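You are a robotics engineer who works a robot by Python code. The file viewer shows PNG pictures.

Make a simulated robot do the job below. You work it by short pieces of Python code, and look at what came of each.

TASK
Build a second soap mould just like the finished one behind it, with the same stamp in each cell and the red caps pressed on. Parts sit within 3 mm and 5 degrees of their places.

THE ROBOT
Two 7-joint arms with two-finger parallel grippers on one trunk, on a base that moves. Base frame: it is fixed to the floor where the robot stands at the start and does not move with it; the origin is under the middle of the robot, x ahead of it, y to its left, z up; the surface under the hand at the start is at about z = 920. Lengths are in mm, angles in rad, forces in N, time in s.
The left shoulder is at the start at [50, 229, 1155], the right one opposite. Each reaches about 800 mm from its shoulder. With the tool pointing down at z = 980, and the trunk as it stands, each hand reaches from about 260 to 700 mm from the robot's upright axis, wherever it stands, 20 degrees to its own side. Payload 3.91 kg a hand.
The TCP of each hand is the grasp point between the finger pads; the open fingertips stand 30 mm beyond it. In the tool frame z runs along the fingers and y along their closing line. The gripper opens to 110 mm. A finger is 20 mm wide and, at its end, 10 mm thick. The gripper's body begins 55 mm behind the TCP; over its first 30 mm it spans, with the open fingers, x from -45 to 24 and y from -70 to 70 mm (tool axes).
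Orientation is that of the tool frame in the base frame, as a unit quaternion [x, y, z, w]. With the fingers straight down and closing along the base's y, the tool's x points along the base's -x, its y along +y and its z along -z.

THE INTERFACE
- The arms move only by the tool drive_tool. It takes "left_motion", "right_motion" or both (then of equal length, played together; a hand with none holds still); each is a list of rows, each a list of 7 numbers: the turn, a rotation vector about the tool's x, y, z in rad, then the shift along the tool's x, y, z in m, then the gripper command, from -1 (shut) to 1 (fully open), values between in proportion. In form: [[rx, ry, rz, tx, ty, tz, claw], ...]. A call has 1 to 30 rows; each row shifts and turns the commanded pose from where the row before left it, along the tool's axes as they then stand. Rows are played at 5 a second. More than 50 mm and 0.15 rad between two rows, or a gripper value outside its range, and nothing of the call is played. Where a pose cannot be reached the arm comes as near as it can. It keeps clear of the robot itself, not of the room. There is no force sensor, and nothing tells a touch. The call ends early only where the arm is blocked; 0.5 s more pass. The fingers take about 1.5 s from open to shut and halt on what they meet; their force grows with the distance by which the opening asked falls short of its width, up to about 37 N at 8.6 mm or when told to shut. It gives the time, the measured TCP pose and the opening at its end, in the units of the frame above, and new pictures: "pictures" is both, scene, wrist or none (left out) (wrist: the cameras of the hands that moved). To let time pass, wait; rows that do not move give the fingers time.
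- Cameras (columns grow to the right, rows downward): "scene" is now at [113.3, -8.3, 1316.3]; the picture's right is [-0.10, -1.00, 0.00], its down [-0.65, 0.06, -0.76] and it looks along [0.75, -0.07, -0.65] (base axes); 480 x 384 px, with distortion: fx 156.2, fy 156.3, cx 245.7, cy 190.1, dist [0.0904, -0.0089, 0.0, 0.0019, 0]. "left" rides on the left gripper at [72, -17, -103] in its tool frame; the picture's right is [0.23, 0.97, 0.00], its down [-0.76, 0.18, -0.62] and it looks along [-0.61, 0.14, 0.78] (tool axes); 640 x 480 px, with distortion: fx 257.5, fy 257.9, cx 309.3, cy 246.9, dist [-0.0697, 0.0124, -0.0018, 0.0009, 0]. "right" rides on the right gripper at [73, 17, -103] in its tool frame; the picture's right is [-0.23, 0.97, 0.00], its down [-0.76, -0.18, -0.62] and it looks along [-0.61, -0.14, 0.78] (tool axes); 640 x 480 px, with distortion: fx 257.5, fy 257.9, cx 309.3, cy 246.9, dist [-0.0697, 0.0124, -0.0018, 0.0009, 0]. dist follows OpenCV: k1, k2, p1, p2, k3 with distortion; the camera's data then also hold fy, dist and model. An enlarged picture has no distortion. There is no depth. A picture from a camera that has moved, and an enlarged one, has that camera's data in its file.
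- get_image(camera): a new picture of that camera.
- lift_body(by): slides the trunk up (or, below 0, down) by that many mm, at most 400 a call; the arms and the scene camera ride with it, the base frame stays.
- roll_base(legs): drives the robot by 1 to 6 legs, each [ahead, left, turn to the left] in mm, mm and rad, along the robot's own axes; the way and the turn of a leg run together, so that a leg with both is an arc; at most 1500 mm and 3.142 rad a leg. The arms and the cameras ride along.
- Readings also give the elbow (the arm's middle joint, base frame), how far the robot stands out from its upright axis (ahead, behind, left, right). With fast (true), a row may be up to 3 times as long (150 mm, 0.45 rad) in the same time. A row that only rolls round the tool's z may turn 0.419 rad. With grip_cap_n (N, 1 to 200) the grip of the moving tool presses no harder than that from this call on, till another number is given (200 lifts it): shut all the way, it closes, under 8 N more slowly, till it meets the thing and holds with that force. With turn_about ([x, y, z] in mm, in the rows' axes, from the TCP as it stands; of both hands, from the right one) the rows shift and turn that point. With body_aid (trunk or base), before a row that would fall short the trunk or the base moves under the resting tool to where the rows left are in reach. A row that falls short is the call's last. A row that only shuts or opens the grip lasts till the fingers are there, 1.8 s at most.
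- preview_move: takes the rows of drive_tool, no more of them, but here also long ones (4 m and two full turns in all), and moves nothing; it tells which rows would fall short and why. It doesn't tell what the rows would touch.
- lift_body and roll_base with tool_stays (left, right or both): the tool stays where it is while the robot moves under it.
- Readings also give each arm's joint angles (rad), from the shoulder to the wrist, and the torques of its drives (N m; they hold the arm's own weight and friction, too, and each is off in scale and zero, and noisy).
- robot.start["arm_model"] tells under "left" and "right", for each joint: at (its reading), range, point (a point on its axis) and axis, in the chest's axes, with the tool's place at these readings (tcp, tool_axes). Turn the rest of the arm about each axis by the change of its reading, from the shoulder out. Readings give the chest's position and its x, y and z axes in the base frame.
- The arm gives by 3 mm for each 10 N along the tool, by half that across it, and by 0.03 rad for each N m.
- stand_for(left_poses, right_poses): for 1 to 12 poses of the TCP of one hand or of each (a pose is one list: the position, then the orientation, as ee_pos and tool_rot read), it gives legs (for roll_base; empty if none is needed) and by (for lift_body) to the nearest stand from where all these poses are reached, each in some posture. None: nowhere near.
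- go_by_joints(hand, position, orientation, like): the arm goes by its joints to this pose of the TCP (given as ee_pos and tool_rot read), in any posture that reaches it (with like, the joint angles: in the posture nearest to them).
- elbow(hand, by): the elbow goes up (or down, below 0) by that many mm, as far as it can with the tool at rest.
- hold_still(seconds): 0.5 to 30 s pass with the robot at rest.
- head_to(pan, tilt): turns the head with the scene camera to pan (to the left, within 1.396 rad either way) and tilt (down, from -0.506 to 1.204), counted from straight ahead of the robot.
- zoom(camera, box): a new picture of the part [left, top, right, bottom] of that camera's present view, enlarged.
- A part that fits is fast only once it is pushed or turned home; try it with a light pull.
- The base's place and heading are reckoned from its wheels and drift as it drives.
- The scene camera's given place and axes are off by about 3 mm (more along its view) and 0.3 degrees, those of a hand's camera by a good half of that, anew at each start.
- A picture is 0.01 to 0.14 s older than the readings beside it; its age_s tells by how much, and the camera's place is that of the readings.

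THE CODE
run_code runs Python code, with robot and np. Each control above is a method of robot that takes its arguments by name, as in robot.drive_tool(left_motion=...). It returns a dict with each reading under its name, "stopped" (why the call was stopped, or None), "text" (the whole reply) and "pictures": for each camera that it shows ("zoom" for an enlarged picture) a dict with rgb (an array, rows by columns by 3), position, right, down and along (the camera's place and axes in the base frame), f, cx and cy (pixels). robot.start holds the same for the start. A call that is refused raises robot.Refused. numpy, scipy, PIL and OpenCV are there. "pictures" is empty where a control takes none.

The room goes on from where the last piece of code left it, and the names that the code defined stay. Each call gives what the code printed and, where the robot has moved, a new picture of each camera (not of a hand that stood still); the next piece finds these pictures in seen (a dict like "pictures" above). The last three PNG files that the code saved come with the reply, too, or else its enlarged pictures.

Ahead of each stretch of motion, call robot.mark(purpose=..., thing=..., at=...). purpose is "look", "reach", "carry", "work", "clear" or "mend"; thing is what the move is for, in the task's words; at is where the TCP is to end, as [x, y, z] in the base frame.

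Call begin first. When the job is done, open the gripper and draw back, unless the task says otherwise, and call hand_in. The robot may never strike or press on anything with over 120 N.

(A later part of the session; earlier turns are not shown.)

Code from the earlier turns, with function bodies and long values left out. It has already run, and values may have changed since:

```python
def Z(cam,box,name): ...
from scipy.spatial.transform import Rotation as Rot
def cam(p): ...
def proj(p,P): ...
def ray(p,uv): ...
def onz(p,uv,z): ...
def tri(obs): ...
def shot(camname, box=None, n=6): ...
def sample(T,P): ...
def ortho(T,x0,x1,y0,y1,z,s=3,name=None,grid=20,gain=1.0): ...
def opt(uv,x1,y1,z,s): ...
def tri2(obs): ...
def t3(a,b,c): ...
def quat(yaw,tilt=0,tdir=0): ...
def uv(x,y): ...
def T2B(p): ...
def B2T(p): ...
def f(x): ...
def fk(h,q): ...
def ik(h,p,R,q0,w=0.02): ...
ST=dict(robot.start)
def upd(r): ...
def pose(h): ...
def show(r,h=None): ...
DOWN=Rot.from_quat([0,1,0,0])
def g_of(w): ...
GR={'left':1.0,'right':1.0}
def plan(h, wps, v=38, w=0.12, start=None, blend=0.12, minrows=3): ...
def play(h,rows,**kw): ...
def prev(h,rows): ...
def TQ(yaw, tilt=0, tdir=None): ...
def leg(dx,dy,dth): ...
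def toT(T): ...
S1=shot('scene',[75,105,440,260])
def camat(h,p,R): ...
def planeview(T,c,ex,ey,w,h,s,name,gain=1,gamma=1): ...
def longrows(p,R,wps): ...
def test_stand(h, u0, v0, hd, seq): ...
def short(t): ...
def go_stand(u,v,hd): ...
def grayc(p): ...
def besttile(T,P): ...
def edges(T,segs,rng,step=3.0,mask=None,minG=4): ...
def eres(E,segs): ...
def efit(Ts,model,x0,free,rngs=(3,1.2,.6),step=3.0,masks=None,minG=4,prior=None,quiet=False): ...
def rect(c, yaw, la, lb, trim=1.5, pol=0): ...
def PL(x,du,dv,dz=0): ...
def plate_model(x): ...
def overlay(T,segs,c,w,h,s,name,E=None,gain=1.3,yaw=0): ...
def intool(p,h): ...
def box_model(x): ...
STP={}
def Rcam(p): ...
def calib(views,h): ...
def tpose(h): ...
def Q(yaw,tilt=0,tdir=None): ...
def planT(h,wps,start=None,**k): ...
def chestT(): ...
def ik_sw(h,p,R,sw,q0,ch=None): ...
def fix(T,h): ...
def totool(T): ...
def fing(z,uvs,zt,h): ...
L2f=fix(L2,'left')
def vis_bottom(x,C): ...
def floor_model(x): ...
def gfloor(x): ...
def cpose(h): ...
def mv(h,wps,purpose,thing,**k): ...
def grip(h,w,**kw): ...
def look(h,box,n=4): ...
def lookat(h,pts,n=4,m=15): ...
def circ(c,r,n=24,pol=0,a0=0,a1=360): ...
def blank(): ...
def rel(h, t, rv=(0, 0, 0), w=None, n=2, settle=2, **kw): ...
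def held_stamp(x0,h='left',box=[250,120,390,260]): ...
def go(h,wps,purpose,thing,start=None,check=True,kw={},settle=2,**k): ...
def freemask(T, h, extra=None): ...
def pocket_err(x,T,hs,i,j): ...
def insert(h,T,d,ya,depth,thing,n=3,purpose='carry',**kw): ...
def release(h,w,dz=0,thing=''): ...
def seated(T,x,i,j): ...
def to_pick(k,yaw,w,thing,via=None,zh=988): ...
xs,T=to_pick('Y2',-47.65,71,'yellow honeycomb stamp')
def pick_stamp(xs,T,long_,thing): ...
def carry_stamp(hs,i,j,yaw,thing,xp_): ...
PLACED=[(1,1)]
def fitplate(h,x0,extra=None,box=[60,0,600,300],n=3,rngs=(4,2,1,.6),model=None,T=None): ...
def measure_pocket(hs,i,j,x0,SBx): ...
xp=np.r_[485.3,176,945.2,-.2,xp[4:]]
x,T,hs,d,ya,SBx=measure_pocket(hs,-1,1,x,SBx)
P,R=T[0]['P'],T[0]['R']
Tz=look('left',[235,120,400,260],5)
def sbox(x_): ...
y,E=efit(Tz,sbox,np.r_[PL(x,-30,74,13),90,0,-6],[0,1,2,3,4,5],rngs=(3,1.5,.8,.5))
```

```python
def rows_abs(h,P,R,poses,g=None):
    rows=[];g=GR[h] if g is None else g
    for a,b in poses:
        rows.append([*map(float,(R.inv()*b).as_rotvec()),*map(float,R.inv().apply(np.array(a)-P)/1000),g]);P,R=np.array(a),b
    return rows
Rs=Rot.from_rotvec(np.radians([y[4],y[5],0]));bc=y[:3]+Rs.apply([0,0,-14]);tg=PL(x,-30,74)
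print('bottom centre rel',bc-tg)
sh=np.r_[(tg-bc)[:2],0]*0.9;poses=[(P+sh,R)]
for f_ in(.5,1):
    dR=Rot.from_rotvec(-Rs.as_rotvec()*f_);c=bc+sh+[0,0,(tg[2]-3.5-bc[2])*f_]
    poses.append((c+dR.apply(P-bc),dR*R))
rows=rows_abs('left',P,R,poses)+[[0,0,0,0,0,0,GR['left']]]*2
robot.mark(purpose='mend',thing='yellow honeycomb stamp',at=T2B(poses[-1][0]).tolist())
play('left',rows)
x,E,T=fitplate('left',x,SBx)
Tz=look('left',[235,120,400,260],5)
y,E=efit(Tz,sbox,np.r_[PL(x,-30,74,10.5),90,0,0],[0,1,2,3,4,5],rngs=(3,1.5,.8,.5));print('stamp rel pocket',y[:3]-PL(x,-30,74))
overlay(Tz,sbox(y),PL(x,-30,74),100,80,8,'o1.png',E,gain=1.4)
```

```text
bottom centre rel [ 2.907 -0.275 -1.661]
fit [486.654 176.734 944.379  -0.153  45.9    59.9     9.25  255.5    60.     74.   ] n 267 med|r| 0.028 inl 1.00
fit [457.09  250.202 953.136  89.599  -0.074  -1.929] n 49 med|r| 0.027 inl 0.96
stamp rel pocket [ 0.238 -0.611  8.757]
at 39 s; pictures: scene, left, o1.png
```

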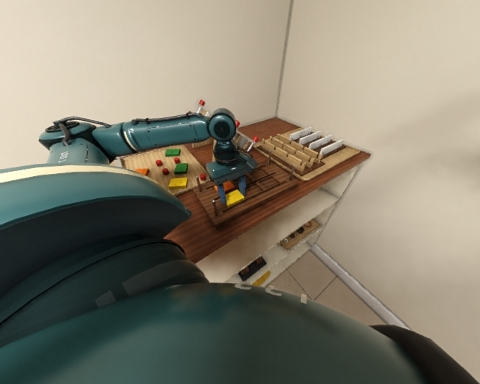

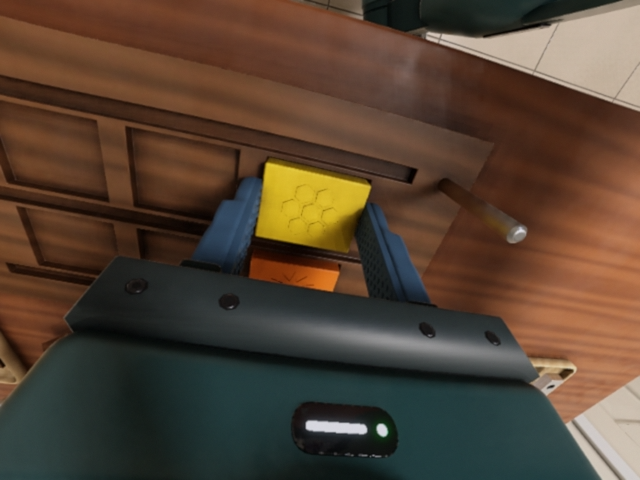

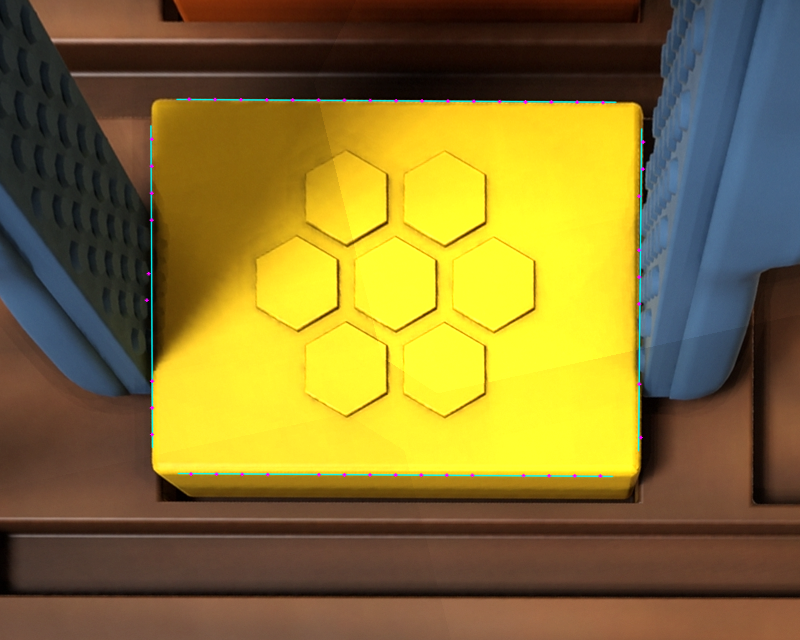

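```python
CMD={};CN={}
def sync(h,gain=None):
    P,R=cpose(h);p2,R2=tpose(h);P=(P+p2)/2;R=Rot.concatenate([R,R2]).mean()
    if h not in CMD or gain==1: CMD[h]=(P,R);CN[h]=1;return
    CN[h]+=1;g=gain or max(1/CN[h],.15);p,r_=CMD[h];e=(R*r_.inv()).as_rotvec()
    print('   sync diff',P-p,np.degrees(e))
    CMD[h]=(p+g*(P-p),Rot.from_rotvec(e*g)*r_)
def play(h,rows,**kw):
    for i in range(0,len(rows),30):
        part=rows[i:i+30];r=upd(robot.drive_tool(**{h+'_motion':part},**kw));GR[h]=part[-1][6]
        if r['stopped']:
            print('STOPPED',r['stopped']);CMD.pop(h,None);raise RuntimeError(r['stopped'])
        if h in CMD:
            p,R=CMD[h]
            for a in part: p=p+R.apply(np.array(a[3:6])*1000);R=R*Rot.from_rotvec(a[:3])
            CMD[h]=(p,R)
    return r
def mv(h,wps,purpose,thing,**k):
    if h not in CMD: sync(h)
    r=go(h,wps,purpose,thing,start=CMD[h],**k);sync(h);return r
def yawof(R):
    a=R.apply([-1,0,0]);return np.degrees(np.arctan2(a[1],a[0]))
def to_pick(k,yaw,w,thing,zh=986):
    P,R=CMD['left'];s_=STP[k];t=np.array([s_[0],s_[1],zh]);y0=yawof(R)
    d=t-P;d[2]=0;L=np.linalg.norm(d);d/=L
    wps=[(P+[0,0,30],R,None),(np.r_[(P+d*25)[:2],1062],Q(y0+(yaw-y0)*.1),w),(np.r_[(P+d*min(L-40,max(L*.7,150)))[:2],1062],Q(y0+(yaw-y0)*.8),w),(t+[0,0,22]-d*6,Q(yaw),w),(t,Q(yaw),w)]
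    mv('left',wps,'reach',thing)
    T=lookat('left',[np.array(s_[:3])+[a,b,0] for a in(-30,30) for b in(-30,30)],4)
    x,E=efit(T,box_model,np.r_[s_[:4],57.3,43.3],[0,1,2,3],rngs=(5,2,1,.6))
    print('in tool',T[0]['R'].inv().apply(x[:3]-T[0]['P']))
    overlay(T,box_model(x),x[:3],130,130,4,'o1.png',gain=1.2);return x,T
sync('left')
release('left',64,0,'yellow honeycomb stamp');PLACED.append((-1,1));sync('left')
xs,T=to_pick('O2',65.86,71,'orange sun stamp')
```

```text
released 63.9
   sync diff [ 0.157  0.246 -0.458] [ 0.118 -0.397  0.084]
t 42.6 rows 17 err [-0.257 -1.207 -0.3  ] w 70.7 elbow [ 550.  673. 1199.] q [ 1.18  1.98 -1.32  1.5   1.73 -1.48  1.95] chest z 1155.3
   sync diff [-0.461 -1.103 -0.791] [ 0.565  0.235 -0.423]
fit [773.38  472.101 939.012 -23.872  57.3    43.3  ] n 53 med|r| 0.063 inl 1.00
in tool [-0.018 -1.91  45.693]
at 43 s; pictures: scene, left, o1.png
```

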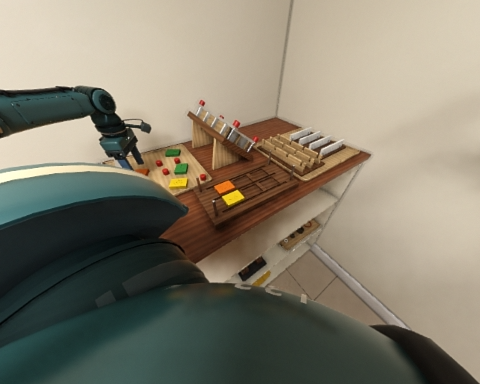

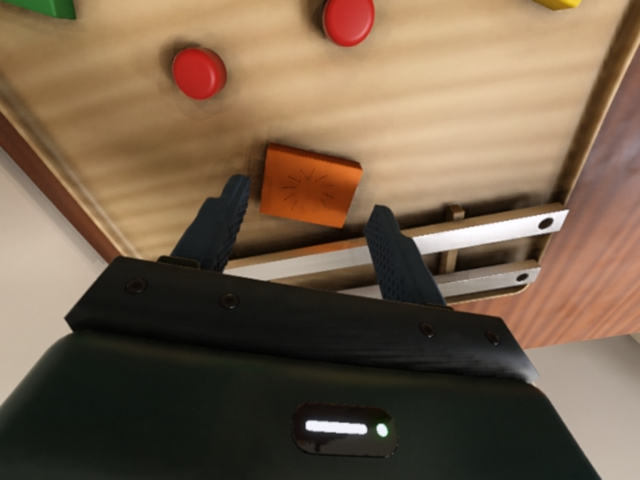

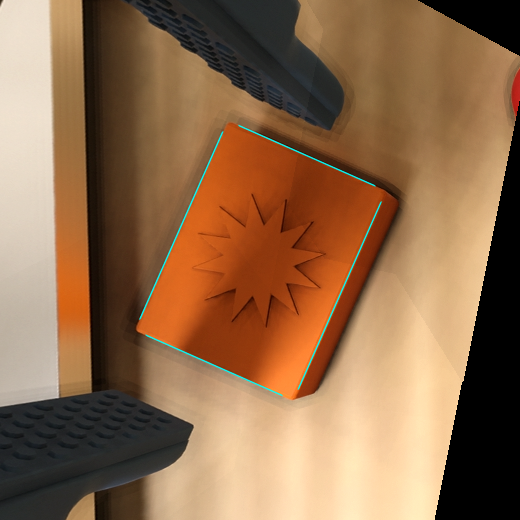

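```python
def pocket_err(x,T,hs,i,j):
    P,R=T[0]['P'],T[0]['R'];c=P+R.apply(hs[:3]+np.array([0,0,13.8]));tg=PL(x,30*i,74*j)
    a=R.apply([np.cos(np.radians(hs[3])),np.sin(np.radians(hs[3])),0]);ya=(np.degrees(np.arctan2(a[1],a[0]))-x[3]-90+90)%180-90
    print('to go (u,v,z to rim)',tg-c,'yaw err',round(ya,2),'tilt',R.apply([0,0,1])[:2]);return tg-c,ya
def carry_stamp(hs,i,j,yaw,thing,xp_,vias=None):
    P,R=CMD['left'];tg=PL(xp_,30*i,74*j);y0=yawof(R);y1=yaw+xp_[3]
    tg=tg-Q(y1).apply([hs[0],hs[1],0]);d=tg-P;d[2]=0;L=np.linalg.norm(d);d/=L
    wps=[(P+[0,0,35],R,None),(np.r_[(P+d*45)[:2],1060],Q(y0+(y1-y0)*.15),None)]+(vias or [])+[(np.r_[(tg-d*35)[:2],1064],Q(y0+(y1-y0)*.95),None),([tg[0],tg[1],1026],Q(y1),None),([tg[0],tg[1],xp_[2]+hs[2]+13.8+5.5],Q(y1),None)]
    mv('left',wps,'carry',thing)
    SBx=[((-31,-24,21),(31,24,39))] if abs(hs[3])<45 else [((-24,-31,21),(24,31,39))]
    return measure_pocket(hs,i,j,xp_,SBx)
hs=pick_stamp(xs,T,True,'orange sun stamp');sync('left')
xp=np.r_[486.3,176.7,945,-.17,xp[4:]]
if 54<ST['left_width']<59 and abs(hs[2]-23)<2:
    x,T,hs,d,ya,SBx=carry_stamp(hs,-1,-1,0,'orange sun stamp',xp)
```

```text
move [-0.018 -1.91  23.193] yaw -0.6545149985276595
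w 57.1
fit [-0.642 -0.285 23.49  89.973  0.     0.   ] n 45 med|r| 0.046 inl 0.96
   sync diff [-0.174 -0.955 -0.461] [0.382 0.099 0.202]
t 48.6 rows 20 err [-0.317 -1.614 -1.09 ] w 57.1 elbow [ 581.  371. 1131.] q [ 1.39  0.92 -1.26  1.75  1.48 -1.74  2.08] chest z 1158.5
   sync diff [-0.266 -0.524 -1.105] [-0.307 -0.029 -0.051]
fit [486.871 177.439 944.584  -0.189  45.9    59.9     9.25  255.5    60.     74.   ] n 198 med|r| 0.066 inl 1.00
fit [ 0.376 -0.595 22.28  90.013  0.     0.   ] n 47 med|r| 0.034 inl 0.91
to go (u,v,z to rim) [ 1.757  0.661 -6.009] yaw err -0.1 tilt [ 0.001 -0.005]
at 49 s; pictures: scene, left, o1.png
```

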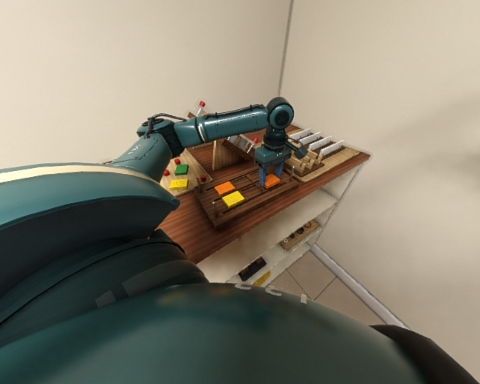

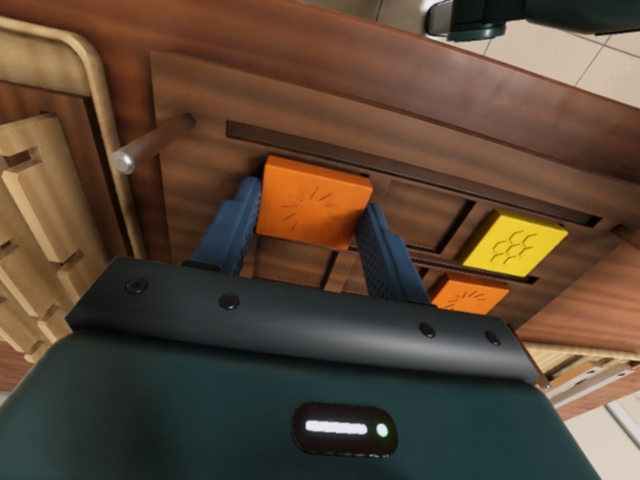

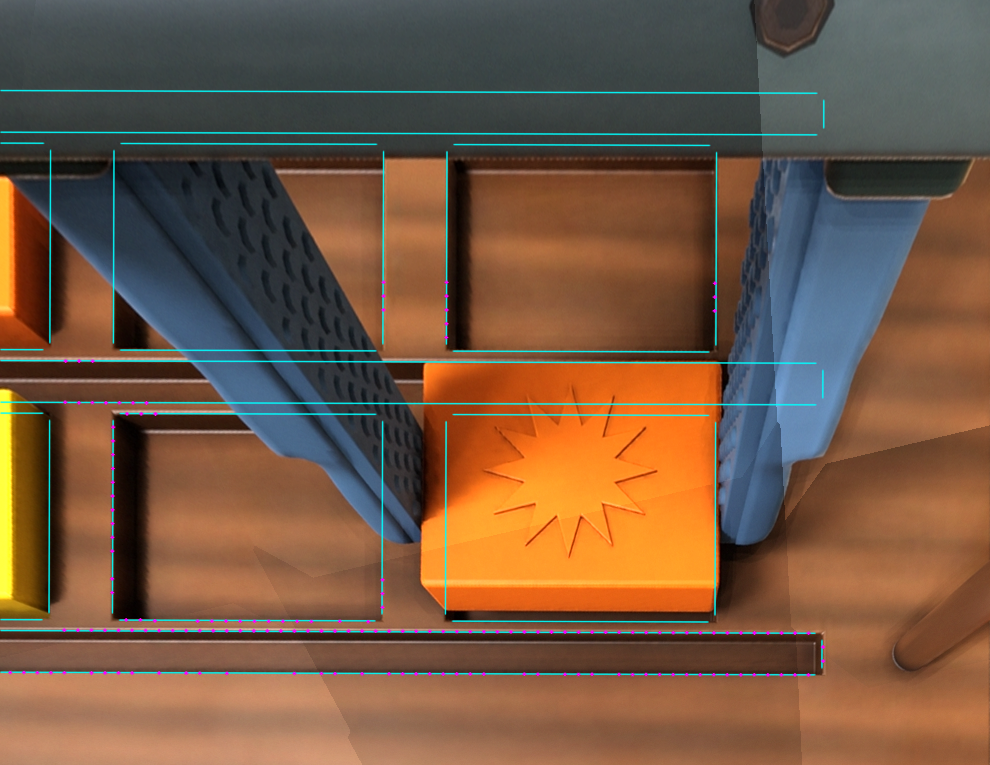

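```python
def held_bottom(hs,box=[235,120,400,260]):
    T=totool(look('left',box,4));lng=abs(hs[3])>45;hx,hy=(21.65,28.65) if lng else (28.65,21.65)
    def m(x):
        a=np.radians(x[3]-(90 if lng else 0));ex=np.array([np.cos(a),np.sin(a),0]);ey=np.array([-ex[1],ex[0],0]);c=np.array(x[:3])+[0,0,13.5]
        return [(c+ex*hx-ey*(hy-5),c+ex*hx+ey*(hy-5),ex,[-.8,-.6,0])]
    x,E=efit(T,m,hs,[0],rngs=(1.5,.7));return x
hs0=hs.copy();hs0[:3]=[-.1,-.45,22.9]
hb=held_bottom(hs0);d,ya=pocket_err(x,T,hb,-1,-1)
insert('left',T,d,ya,-1.2,'orange sun stamp',n=1)
x,E,T=fitplate('left',x,SBx);d,ya=pocket_err(x,T,hb,-1,-1)
overlay(T,[],PL(x,-30,-74),100,80,8,'o1.png',gain=1.6)
```

```text
fit [-0.31  -0.45  22.9   90.013  0.     0.   ] n 15 med|r| 0.023 inl 1.00
to go (u,v,z to rim) [ 1.07   0.523 -5.389] yaw err -0.1 tilt [ 0.001 -0.005]
fit [486.863 175.825 943.811  -0.173  45.9    59.9     9.25  255.5    60.     74.   ] n 197 med|r| 0.060 inl 1.00
to go (u,v,z to rim) [-0.444 -0.593 -0.593] yaw err -0.08 tilt [ 0.001 -0.004]
at 50 s; pictures: scene, left, o1.png
```

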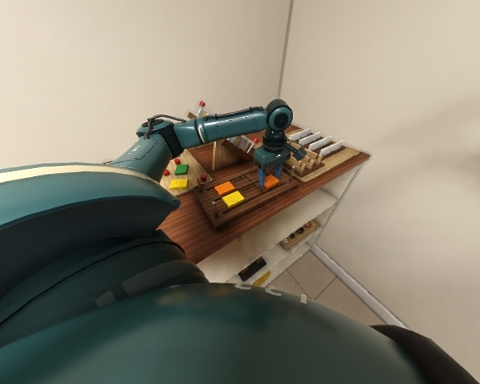

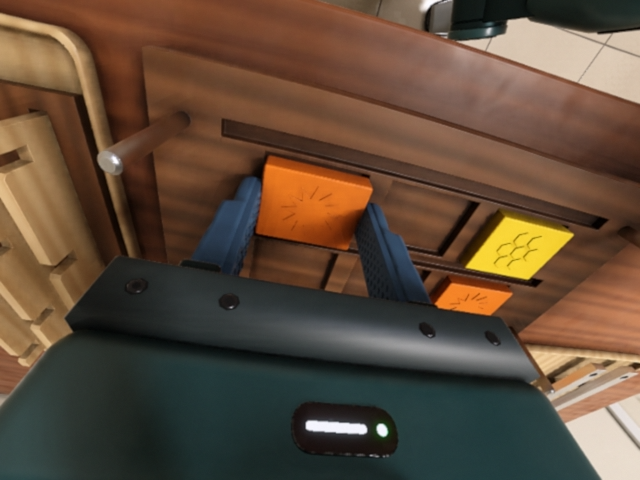

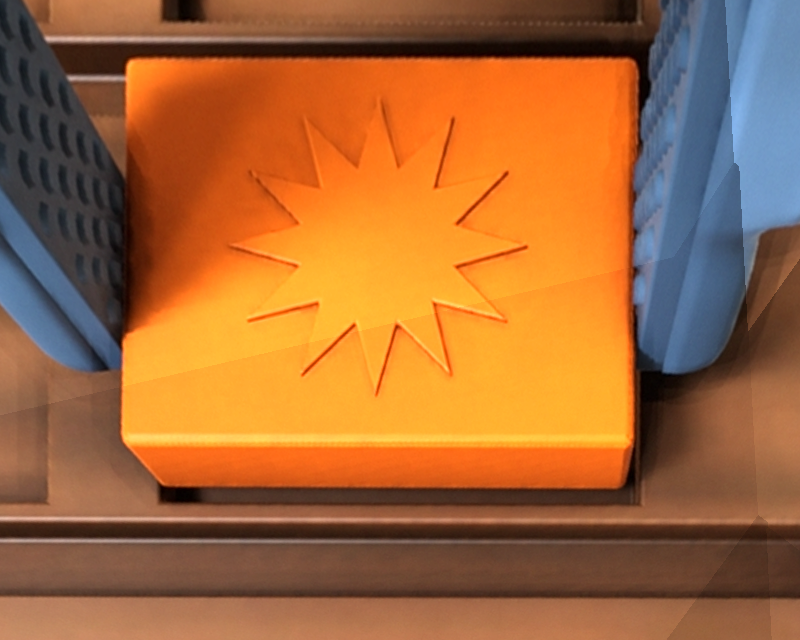

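```python
def check_in(x,i,j):
    x,E,T=fitplate('left',x,SBx)
    Tz=look('left',[235,120,400,260],5)
    y,E=efit(Tz,sbox,np.r_[PL(x,30*i,74*j,9),90,0,0],[0,1,2,3,4,5],rngs=(3,1.5,.8,.5));print('stamp rel pocket',y[:3]-PL(x,30*i,74*j),'hand z',T[0]['P'][2]-x[2])
    overlay(Tz,sbox(y),PL(x,30*i,74*j),100,80,7,'o1.png',None,gain=1.4);return x,y
insert('left',T,d*[.8,.8,1],0,5.8,'orange sun stamp',n=2)
x,y=check_in(x,-1,-1)
```

```text
fit [486.821 175.984 945.6    -0.101  45.9    59.9     9.25  255.5    60.     74.   ] n 234 med|r| 0.069 inl 1.00
fit [456.822 102.772 954.618  89.253  -1.33   -0.483] n 50 med|r| 0.030 inl 1.00
stamp rel pocket [0.13  0.735 9.018] hand z 31.736164465505908
at 51 s; pictures: scene, left, o1.png
```

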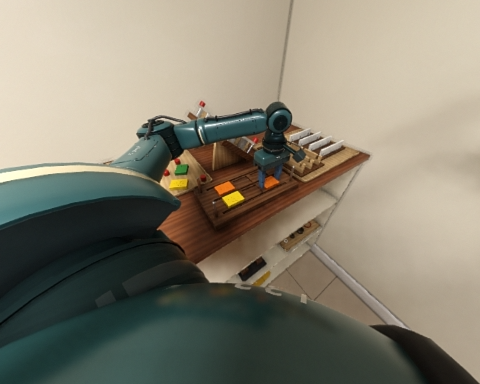

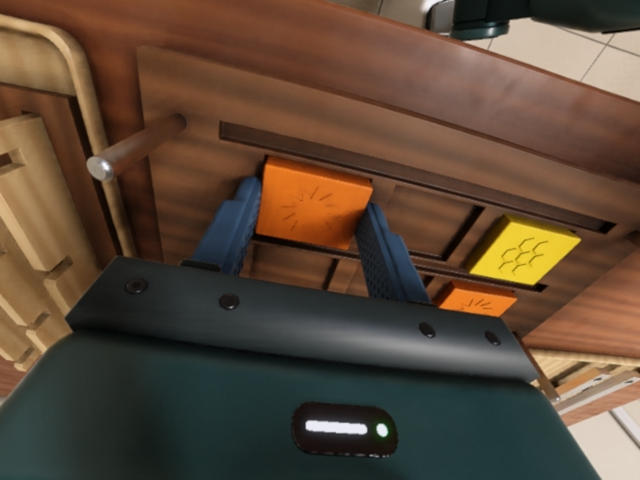

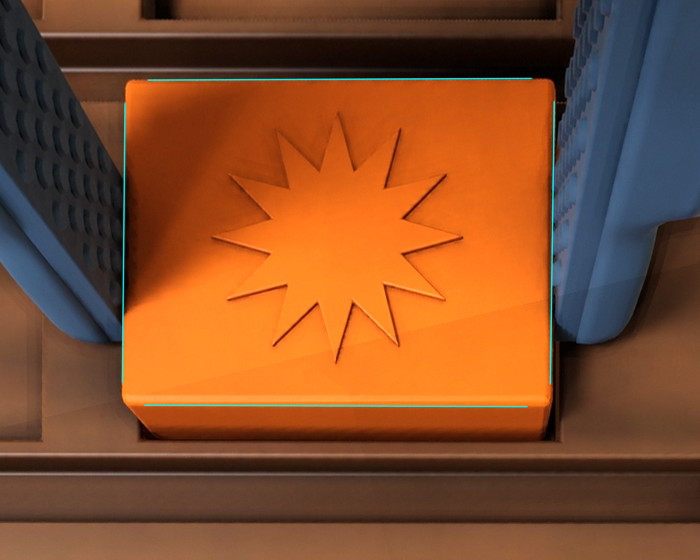

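```python
Sn=toT(shot('scene',[175,90,265,180],6));
ortho(Sn,560,1080,-20,330,1055,2,'o1.png',20);ortho(L2f,560,1080,-20,330,1055,2,'o2.png',20);ortho(toT(S1),560,1080,-20,330,1055,2,'o3.png',20);
print(Sn[0]['position'],L2f[0]['position'],toT(S1)[0]['position'])
```

```text
[ 144.297  404.554 1316.9  ] [ 262.144  277.541 1308.999] [ 167.289  121.155 1316.3  ]
at 51 s; pictures: o1.png, o2.png, o3.png
```

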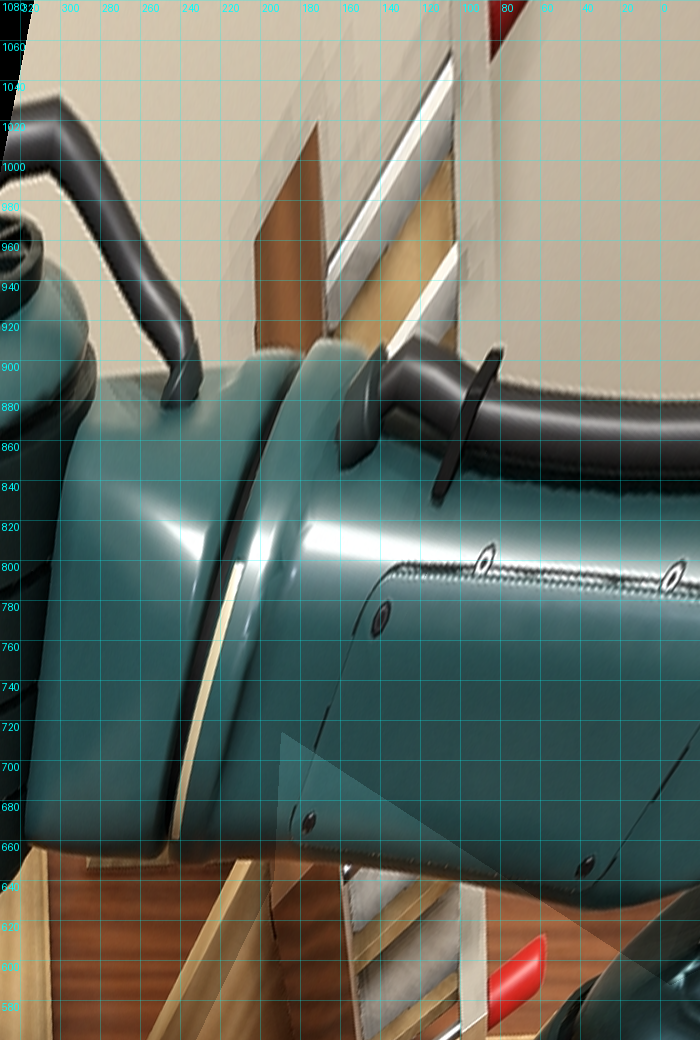

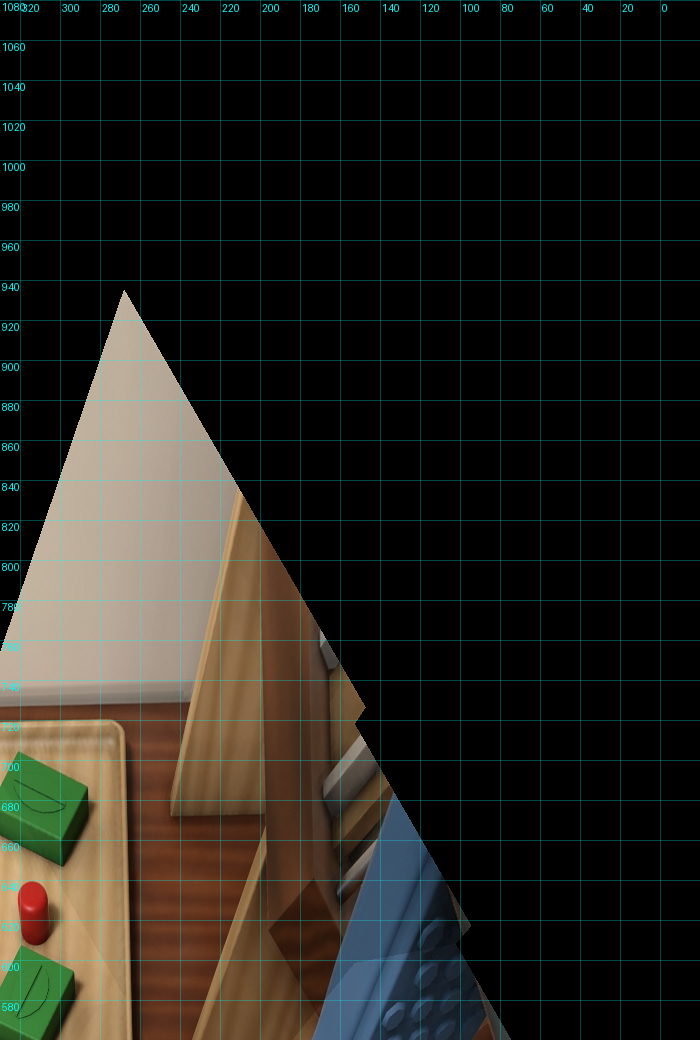

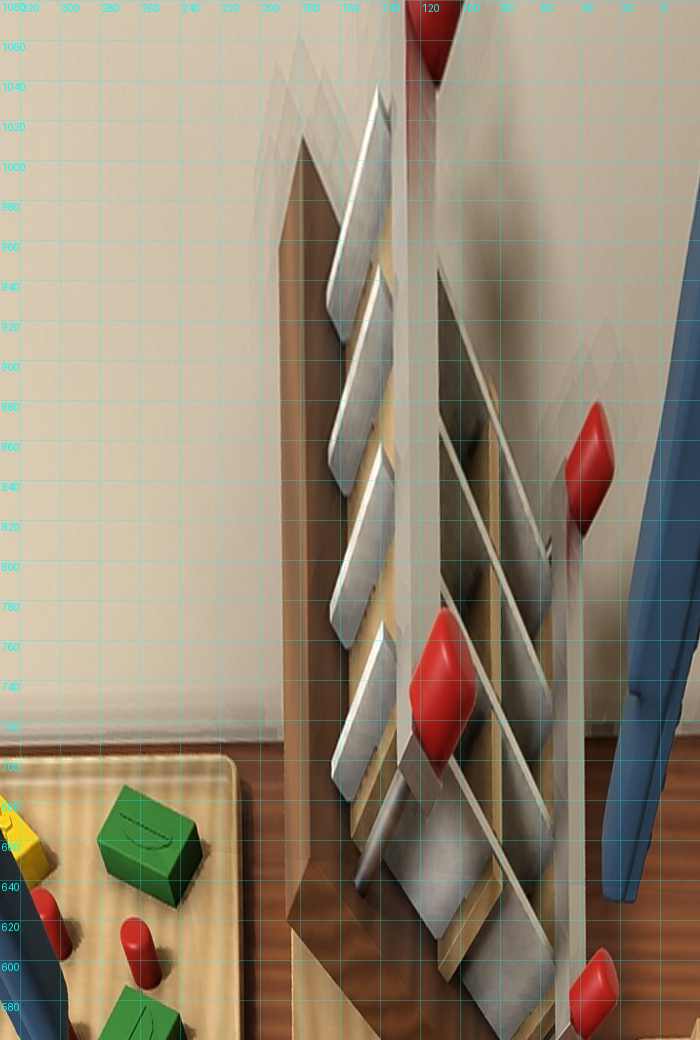

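```python
release('left',64,0.6,'orange sun stamp');PLACED.append((-1,-1))
def hover_stamp(k):
    s_=STP[k];T=lookat('left',[np.array(s_[:3])+[a,b,0] for a in(-30,30) for b in(-30,30)],4)
    x,E=efit(T,box_model,np.r_[s_[:4],57.3,43.3],[0,1,2,3],rngs=(5,2,1,.6))
    print('in tool',T[0]['R'].inv().apply(x[:3]-T[0]['P']))
    overlay(T,box_model(x),x[:3],130,130,4,'o1.png',gain=1.2);return x,T
STP['G2'][:4]=[874.5,326,939.5,63.2]
P,R=CMD['left']
mv('left',[(P+[0,0,35],R,None),([470,150,1050],Q(-2),68),([520,275,1064],Q(-8),71),([620,340,1060],Q(-15),71),([840,332,1005],Q(-26),71),([874.5,326,986],Q(-26.8),71)],'reach','green leaf stamp')
xs,T=hover_stamp('G2')
```

```text
released 64.3
t 55.4 rows 20 err [2.069 1.123 0.8  ] w 70.0 elbow [ 611.  461. 1149.] q [ 1.41  1.23 -1.1   0.51  1.26 -1.68  0.06] chest z 1159.7
   sync diff [1.842 1.53  0.779] [ 0.102 -0.142 -0.109]
fit [874.388 327.301 938.977  63.059  57.3    43.3  ] n 50 med|r| 0.010 inl 1.00
in tool [ 1.322 -1.489 47.774]
at 55 s; pictures: scene, left, o1.png
```

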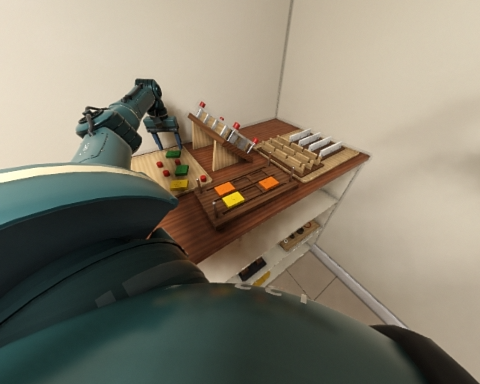

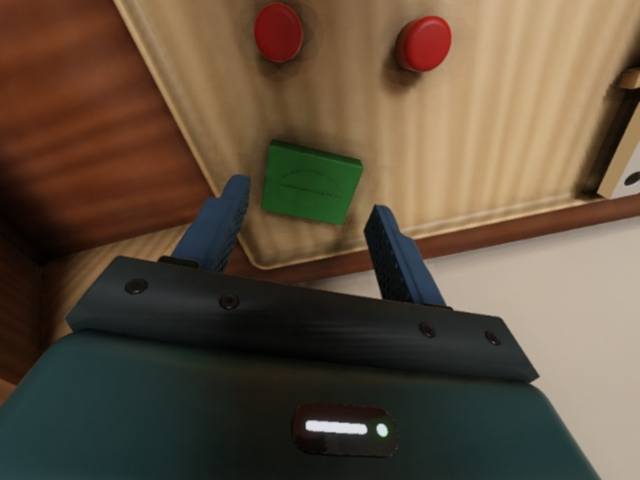

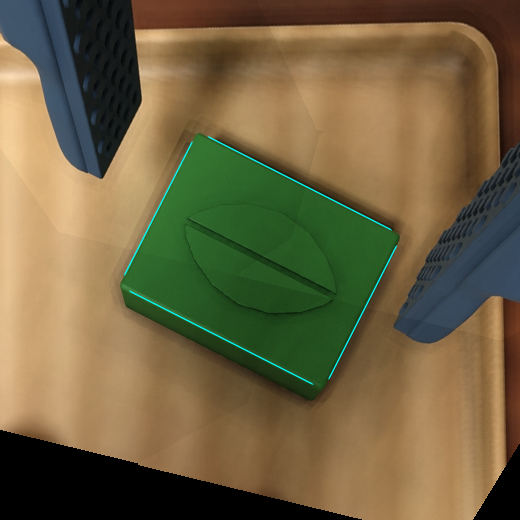

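```python
def held_bottom(hs,box=[235,120,400,260],pol=(-.6,-.7,-.3)):
    T=totool(look('left',box,4));lng=abs(hs[3])>45;hx,hy=(21.65,28.65) if lng else (28.65,21.65)
    def m(x):
        a=np.radians(x[3]-(90 if lng else 0));ex=np.array([np.cos(a),np.sin(a),0]);ey=np.array([-ex[1],ex[0],0]);c=np.array(x[:3])+[0,0,13.5]
        return [(c+ex*hx-ey*(hy-5),c+ex*hx+ey*(hy-5),ex,list(pol))]
    x,E=efit(T,m,hs,[0],rngs=(1.5,.7),minG=2);return x
hs=pick_stamp(xs,T,True,'green leaf stamp');sync('left');hs1=hs.copy()
if 54<ST['left_width']<59 and abs(hs[2]-23)<2:
    P,R=CMD['left'];tg=PL(xp,30,-74)-Q(xp[3]).apply([hs[0],hs[1],0])+[.3,.3,0]
    mv('left',[(P+[0,0,30],R,None),([820,335,1012],Q(-25),None),([630,340,1064],Q(-14),None),([525,275,1066],Q(-6),None),([513,135,1050],Q(0),None),([tg[0],tg[1],1016],Q(xp[3]),None),([tg[0],tg[1],xp[2]+hs[2]+13.8+5.5],Q(xp[3]),None)],'carry','green leaf stamp')
    x,T,hs,d,ya,SBx=measure_pocket(hs,1,-1,xp,[((-24,-31,21),(24,31,39))])
    hs0=(hs+hs1)/2;hs0[1]=-.45
    hb=held_bottom(hs0,pol=(.3,-.95,0));d,ya=pocket_err(x,T,hb,1,-1)
    overlay(T,[],PL(x,30,-74),100,80,7,'o2.png',gain=1.8)
```

```text
move [ 1.322 -1.489 25.274] yaw 0.021228371470357388
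w 57.4
fit [ 0.264 -0.512 22.265 89.987  0.     0.   ] n 40 med|r| 0.053 inl 0.90
   sync diff [ 1.594  0.742 -0.067] [ 0.105 -0.17   0.033]
t 61.0 rows 20 err [-0.207 -0.45  -0.965] w 57.4 elbow [ 591.  390. 1124.] q [ 1.37  0.98 -1.23  1.62  1.47 -1.75  1.89] chest z 1155.6
   sync diff [-0.006 -0.092 -0.625] [0.05  0.135 0.219]
fit [486.351 176.659 946.31   -0.062  45.9    59.9     9.25  255.5    60.     74.   ] n 297 med|r| 0.099 inl 0.89
fit [ 0.85  -0.525 21.376 89.912  0.     0.   ] n 47 med|r| 0.055 inl 0.87
to go (u,v,z to rim) [ 0.305 -0.607 -4.794] yaw err 0.19 tilt [-0.001  0.002]
fit [ 0.183 -0.45  21.82  89.95   0.     0.   ] n 15 med|r| 0.003 inl 1.00
to go (u,v,z to rim) [-0.362 -0.684 -4.349] yaw err 0.15 tilt [-0.001  0.002]
at 61 s; pictures: scene, left, o1.png, o2.png
```

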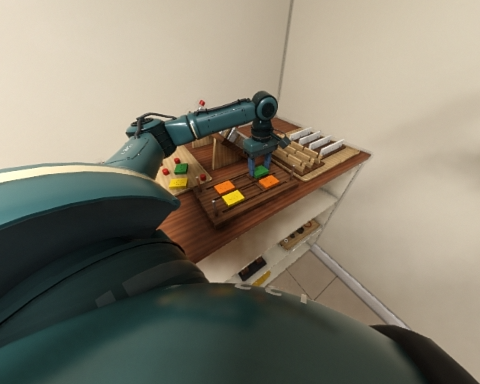

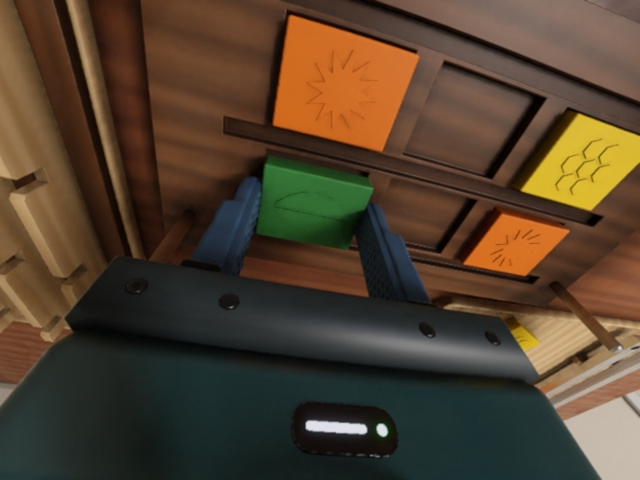

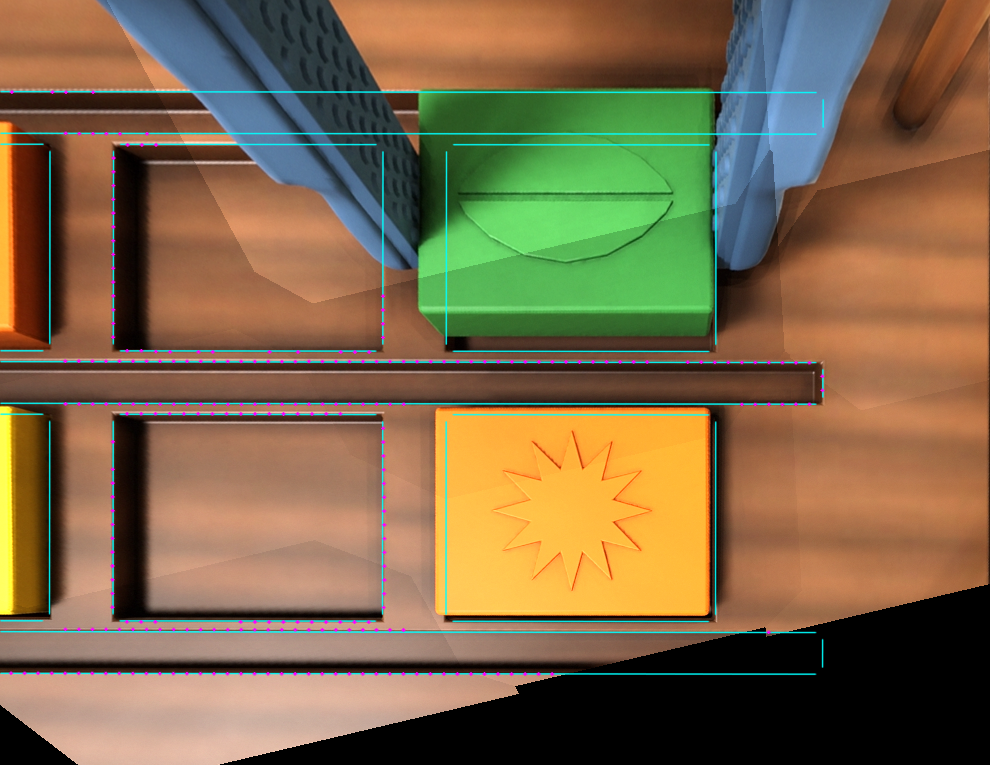

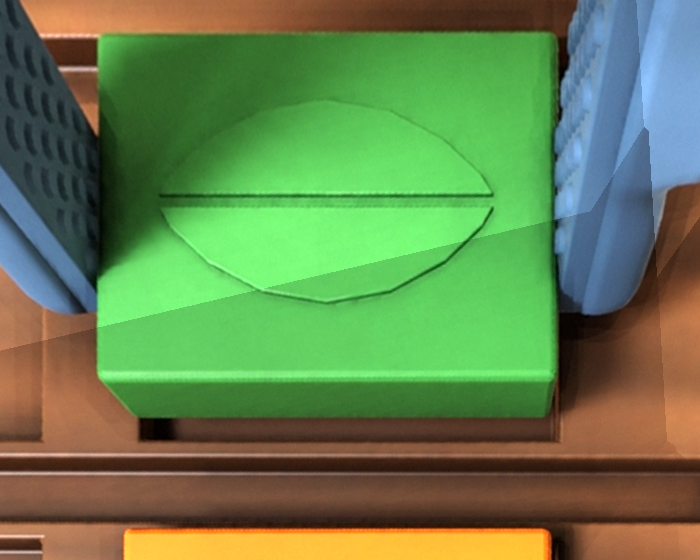

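```python
def finish_stamp(x,T,hb,d,ya,i,j,thing):
    insert('left',T,d,ya if abs(ya)>.3 else 0,-1.2,thing,n=1)
    x,E,T=fitplate('left',x,SBx);d,ya=pocket_err(x,T,hb,i,j)
    if max(abs(d[:2]))>1.0: print('not centred');return x,T,d,None
    insert('left',T,d*[.8,.8,1],0,5.9,thing,n=2)
    x,y=check_in(x,i,j);return x,T,d,y
x,T,d,y=finish_stamp(x,T,hb,d,ya,1,-1,'green leaf stamp')
```

```text
fit [487.183 176.386 946.101  -0.002  45.9    59.9     9.25  255.5    60.     74.   ] n 276 med|r| 0.116 inl 0.90
to go (u,v,z to rim) [-0.128 -0.753 -3.054] yaw err 0.04 tilt [-0.001 -0.001]
fit [485.361 175.279 945.84   -0.162  45.9    59.9     9.25  255.5    60.     74.   ] n 322 med|r| 0.079 inl 0.84
fit [515.904 100.542 954.33   89.346   2.038  -1.556] n 44 med|r| 0.120 inl 0.86
stamp rel pocket [ 0.752 -0.652  8.49 ] hand z 30.410871061658895
at 63 s; pictures: scene, left, o1.png
```

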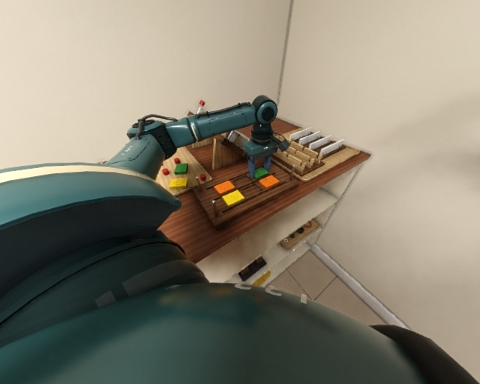

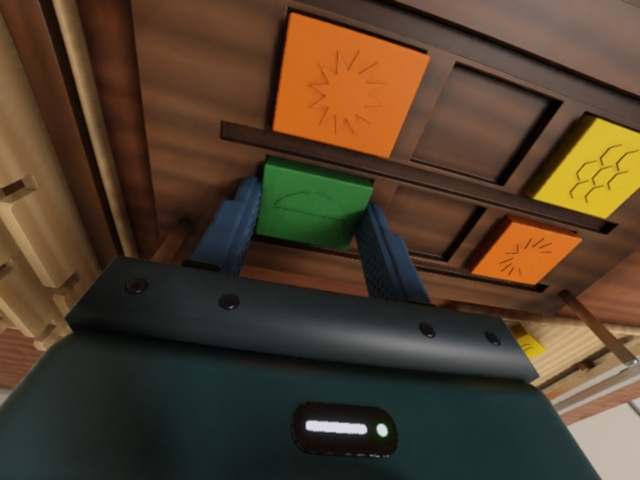

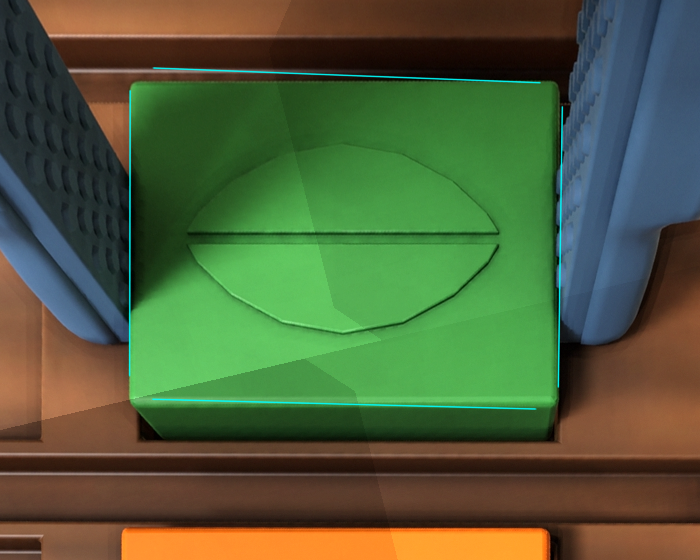

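```python
release('left',64,0,'green leaf stamp');PLACED.append((1,-1))
STP['Y1'][:4]=[644,368.5,939.5,63.9]
P,R=CMD['left']
mv('left',[(P+[0,0,35],R,None),([510,150,1050],Q(-15),62),([520,270,1064],Q(-60),58),([600,345,1058],Q(-105),56),([644,368.5,1012],Q(-116.1),56),([644,368.5,986],Q(-116.1),56)],'reach','yellow honeycomb stamp',w=.135)
xs,T=hover_stamp('Y1')
```

```text
released 63.9
t 67.9 rows 21 err [-1.048 -1.232 -1.2  ] w 55.7 elbow [ 564.  658. 1175.] q [ 1.36  1.9  -1.34  1.98  1.65 -1.57 -0.65] chest z 1154.4
   sync diff [-1.105 -1.226 -0.929] [ 0.129  0.123 -0.03 ]
fit [644.92  370.418 939.968  63.9    57.3    43.3  ] n 51 med|r| 0.022 inl 1.00
in tool [ 3.723  0.593 45.374]
at 68 s; pictures: scene, left, o1.png
```

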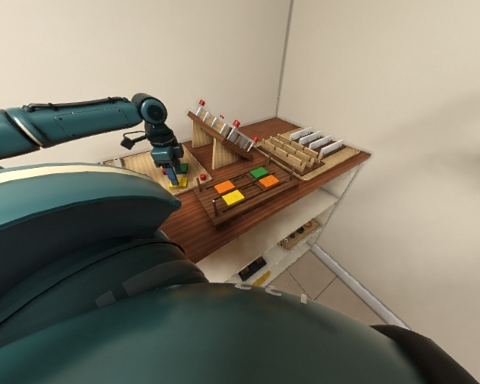

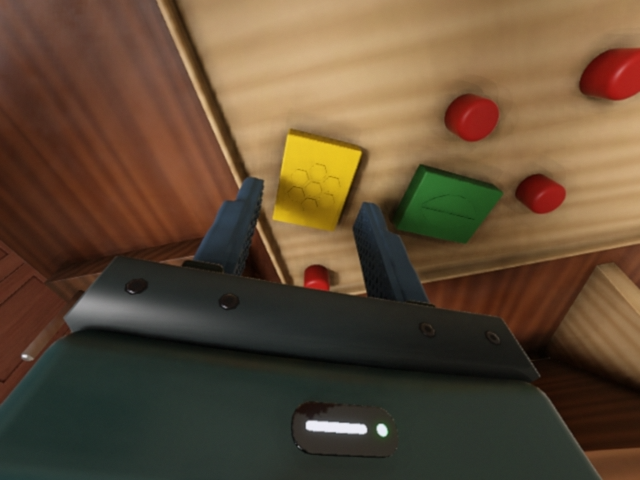

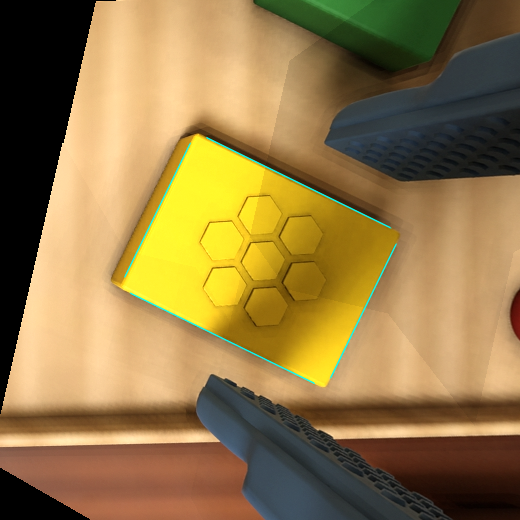

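```python
Tw=look('left',[380,30,640,250],4)
STP['G1'],E=efit(Tw,box_model,[730.5,333.5,939.8,-26.2,57.3,43.3],[0,1,2,3],rngs=(4,2,1,.6))
LC1=Tw
hs=pick_stamp(xs,T,False,'yellow honeycomb stamp');sync('left');hs1=hs.copy()
if 41<ST['left_width']<45 and abs(hs[2]-23)<2:
    P,R=CMD['left'];tg=PL(xp,30,0)-Q(xp[3]-90).apply([hs[0],hs[1],0])+[-.3,-.3,0]
    mv('left',[(P+[0,0,35],R,None),([615,350,1060],Q(-112),None),([535,265,1064],Q(-97),None),([517,195,1045],Q(-91),None),([tg[0],tg[1],1016],Q(xp[3]-90),None),([tg[0],tg[1],xp[2]+hs[2]+13.8+5.5],Q(xp[3]-90),None)],'carry','yellow honeycomb stamp')
    x,T,hs,d,ya,SBx=measure_pocket(hs,1,0,xp,[((-31,-24,21),(31,24,39))])
    hs0=(hs+hs1)/2;hs0[1]=-.45
    hb=held_bottom(hs0,pol=(-.7,-.7,0));d,ya=pocket_err(x,T,hb,1,0)
    overlay(T,[],PL(x,30,0),100,80,7,'o2.png',gain=1.6)
```

```text
fit [723.383 344.536 950.44  -26.319  57.3    43.3  ] n 42 med|r| 0.012 inl 1.00
move [ 3.723  0.593 22.874] yaw -0.02182486079553314
w 43.2
fit [-1.    -0.489 23.402  0.015  0.     0.   ] n 52 med|r| 0.022 inl 0.92
   sync diff [-0.929  0.501 -0.788] [ 0.104  0.172 -0.018]
t 72.5 rows 14 err [-0.06  -0.523  1.498] w 43.2 elbow [ 608.  458. 1133.] q [ 1.34  1.22 -1.22  1.91  1.54 -1.73  0.38] chest z 1154.3
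   sync diff [-0.124 -0.19   1.626] [-0.031 -0.213 -0.189]
fit [485.591 176.679 945.879  -0.189  45.9    59.9     9.25  255.5    60.     74.   ] n 153 med|r| 0.039 inl 0.99
fit [-0.993 -0.549 23.238  0.045  0.     0.   ] n 55 med|r| 0.023 inl 0.95
to go (u,v,z to rim) [-0.276  0.22  -6.54 ] yaw err -0.27 tilt [ 0.003 -0.003]
fit [-1.512 -0.45  23.32   0.03   0.     0.   ] n 11 med|r| 0.012 inl 1.00
to go (u,v,z to rim) [-0.372  0.739 -6.46 ] yaw err -0.26 tilt [ 0.003 -0.003]
at 73 s; pictures: scene, left, o1.png, o2.png
```

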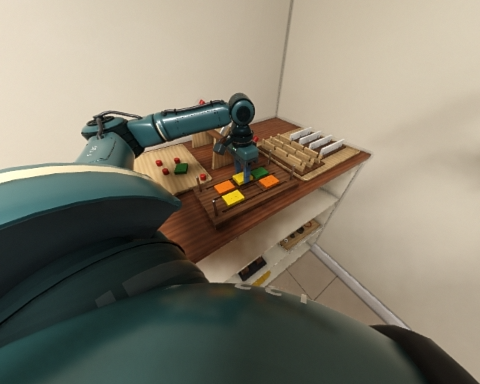

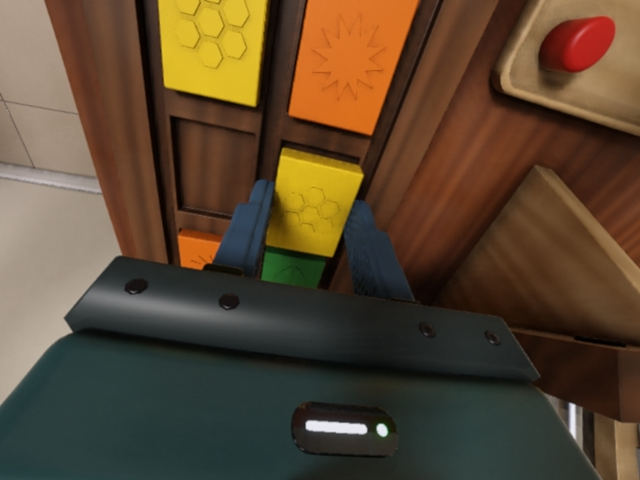

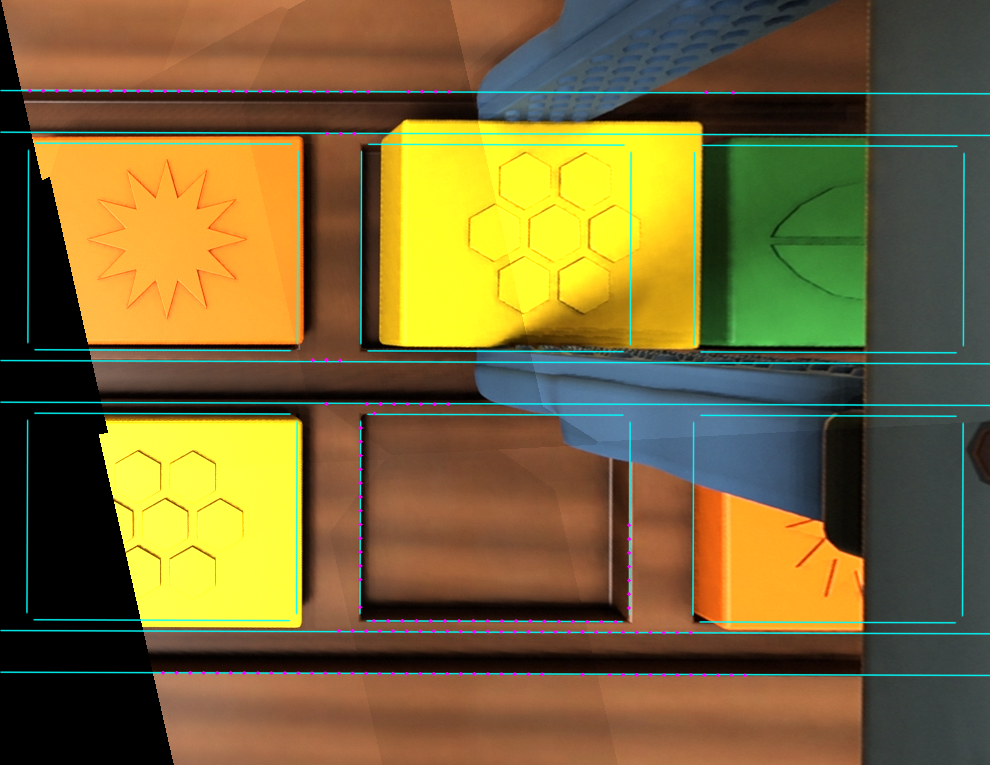

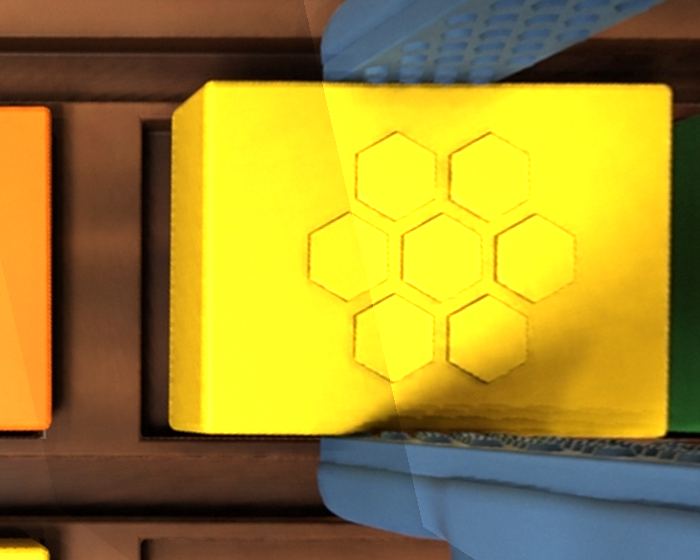

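```python
STP['G1']=np.array([730.5,333.5,939.8,-26.3,57.3,43.3])
x,T,d,y=finish_stamp(x,T,hb,d*[1,.7,1],ya,1,0,'yellow honeycomb stamp')
```

```text
fit [485.517 176.437 945.849  -0.193  45.9    59.9     9.25  255.5    60.     74.   ] n 147 med|r| 0.034 inl 1.00
to go (u,v,z to rim) [ 0.636  0.267 -1.912] yaw err -0.28 tilt [ 0.004 -0.003]
fit [485.658 176.754 945.661  -0.171  45.9    59.9     9.25  255.5    60.     74.   ] n 140 med|r| 0.035 inl 1.00
fit [515.449 177.642 954.428  89.513  -0.229  -0.169] n 50 med|r| 0.017 inl 0.98
stamp rel pocket [-0.209  0.978  8.767] hand z 32.15104090613795
at 75 s; pictures: scene, left, o1.png
```

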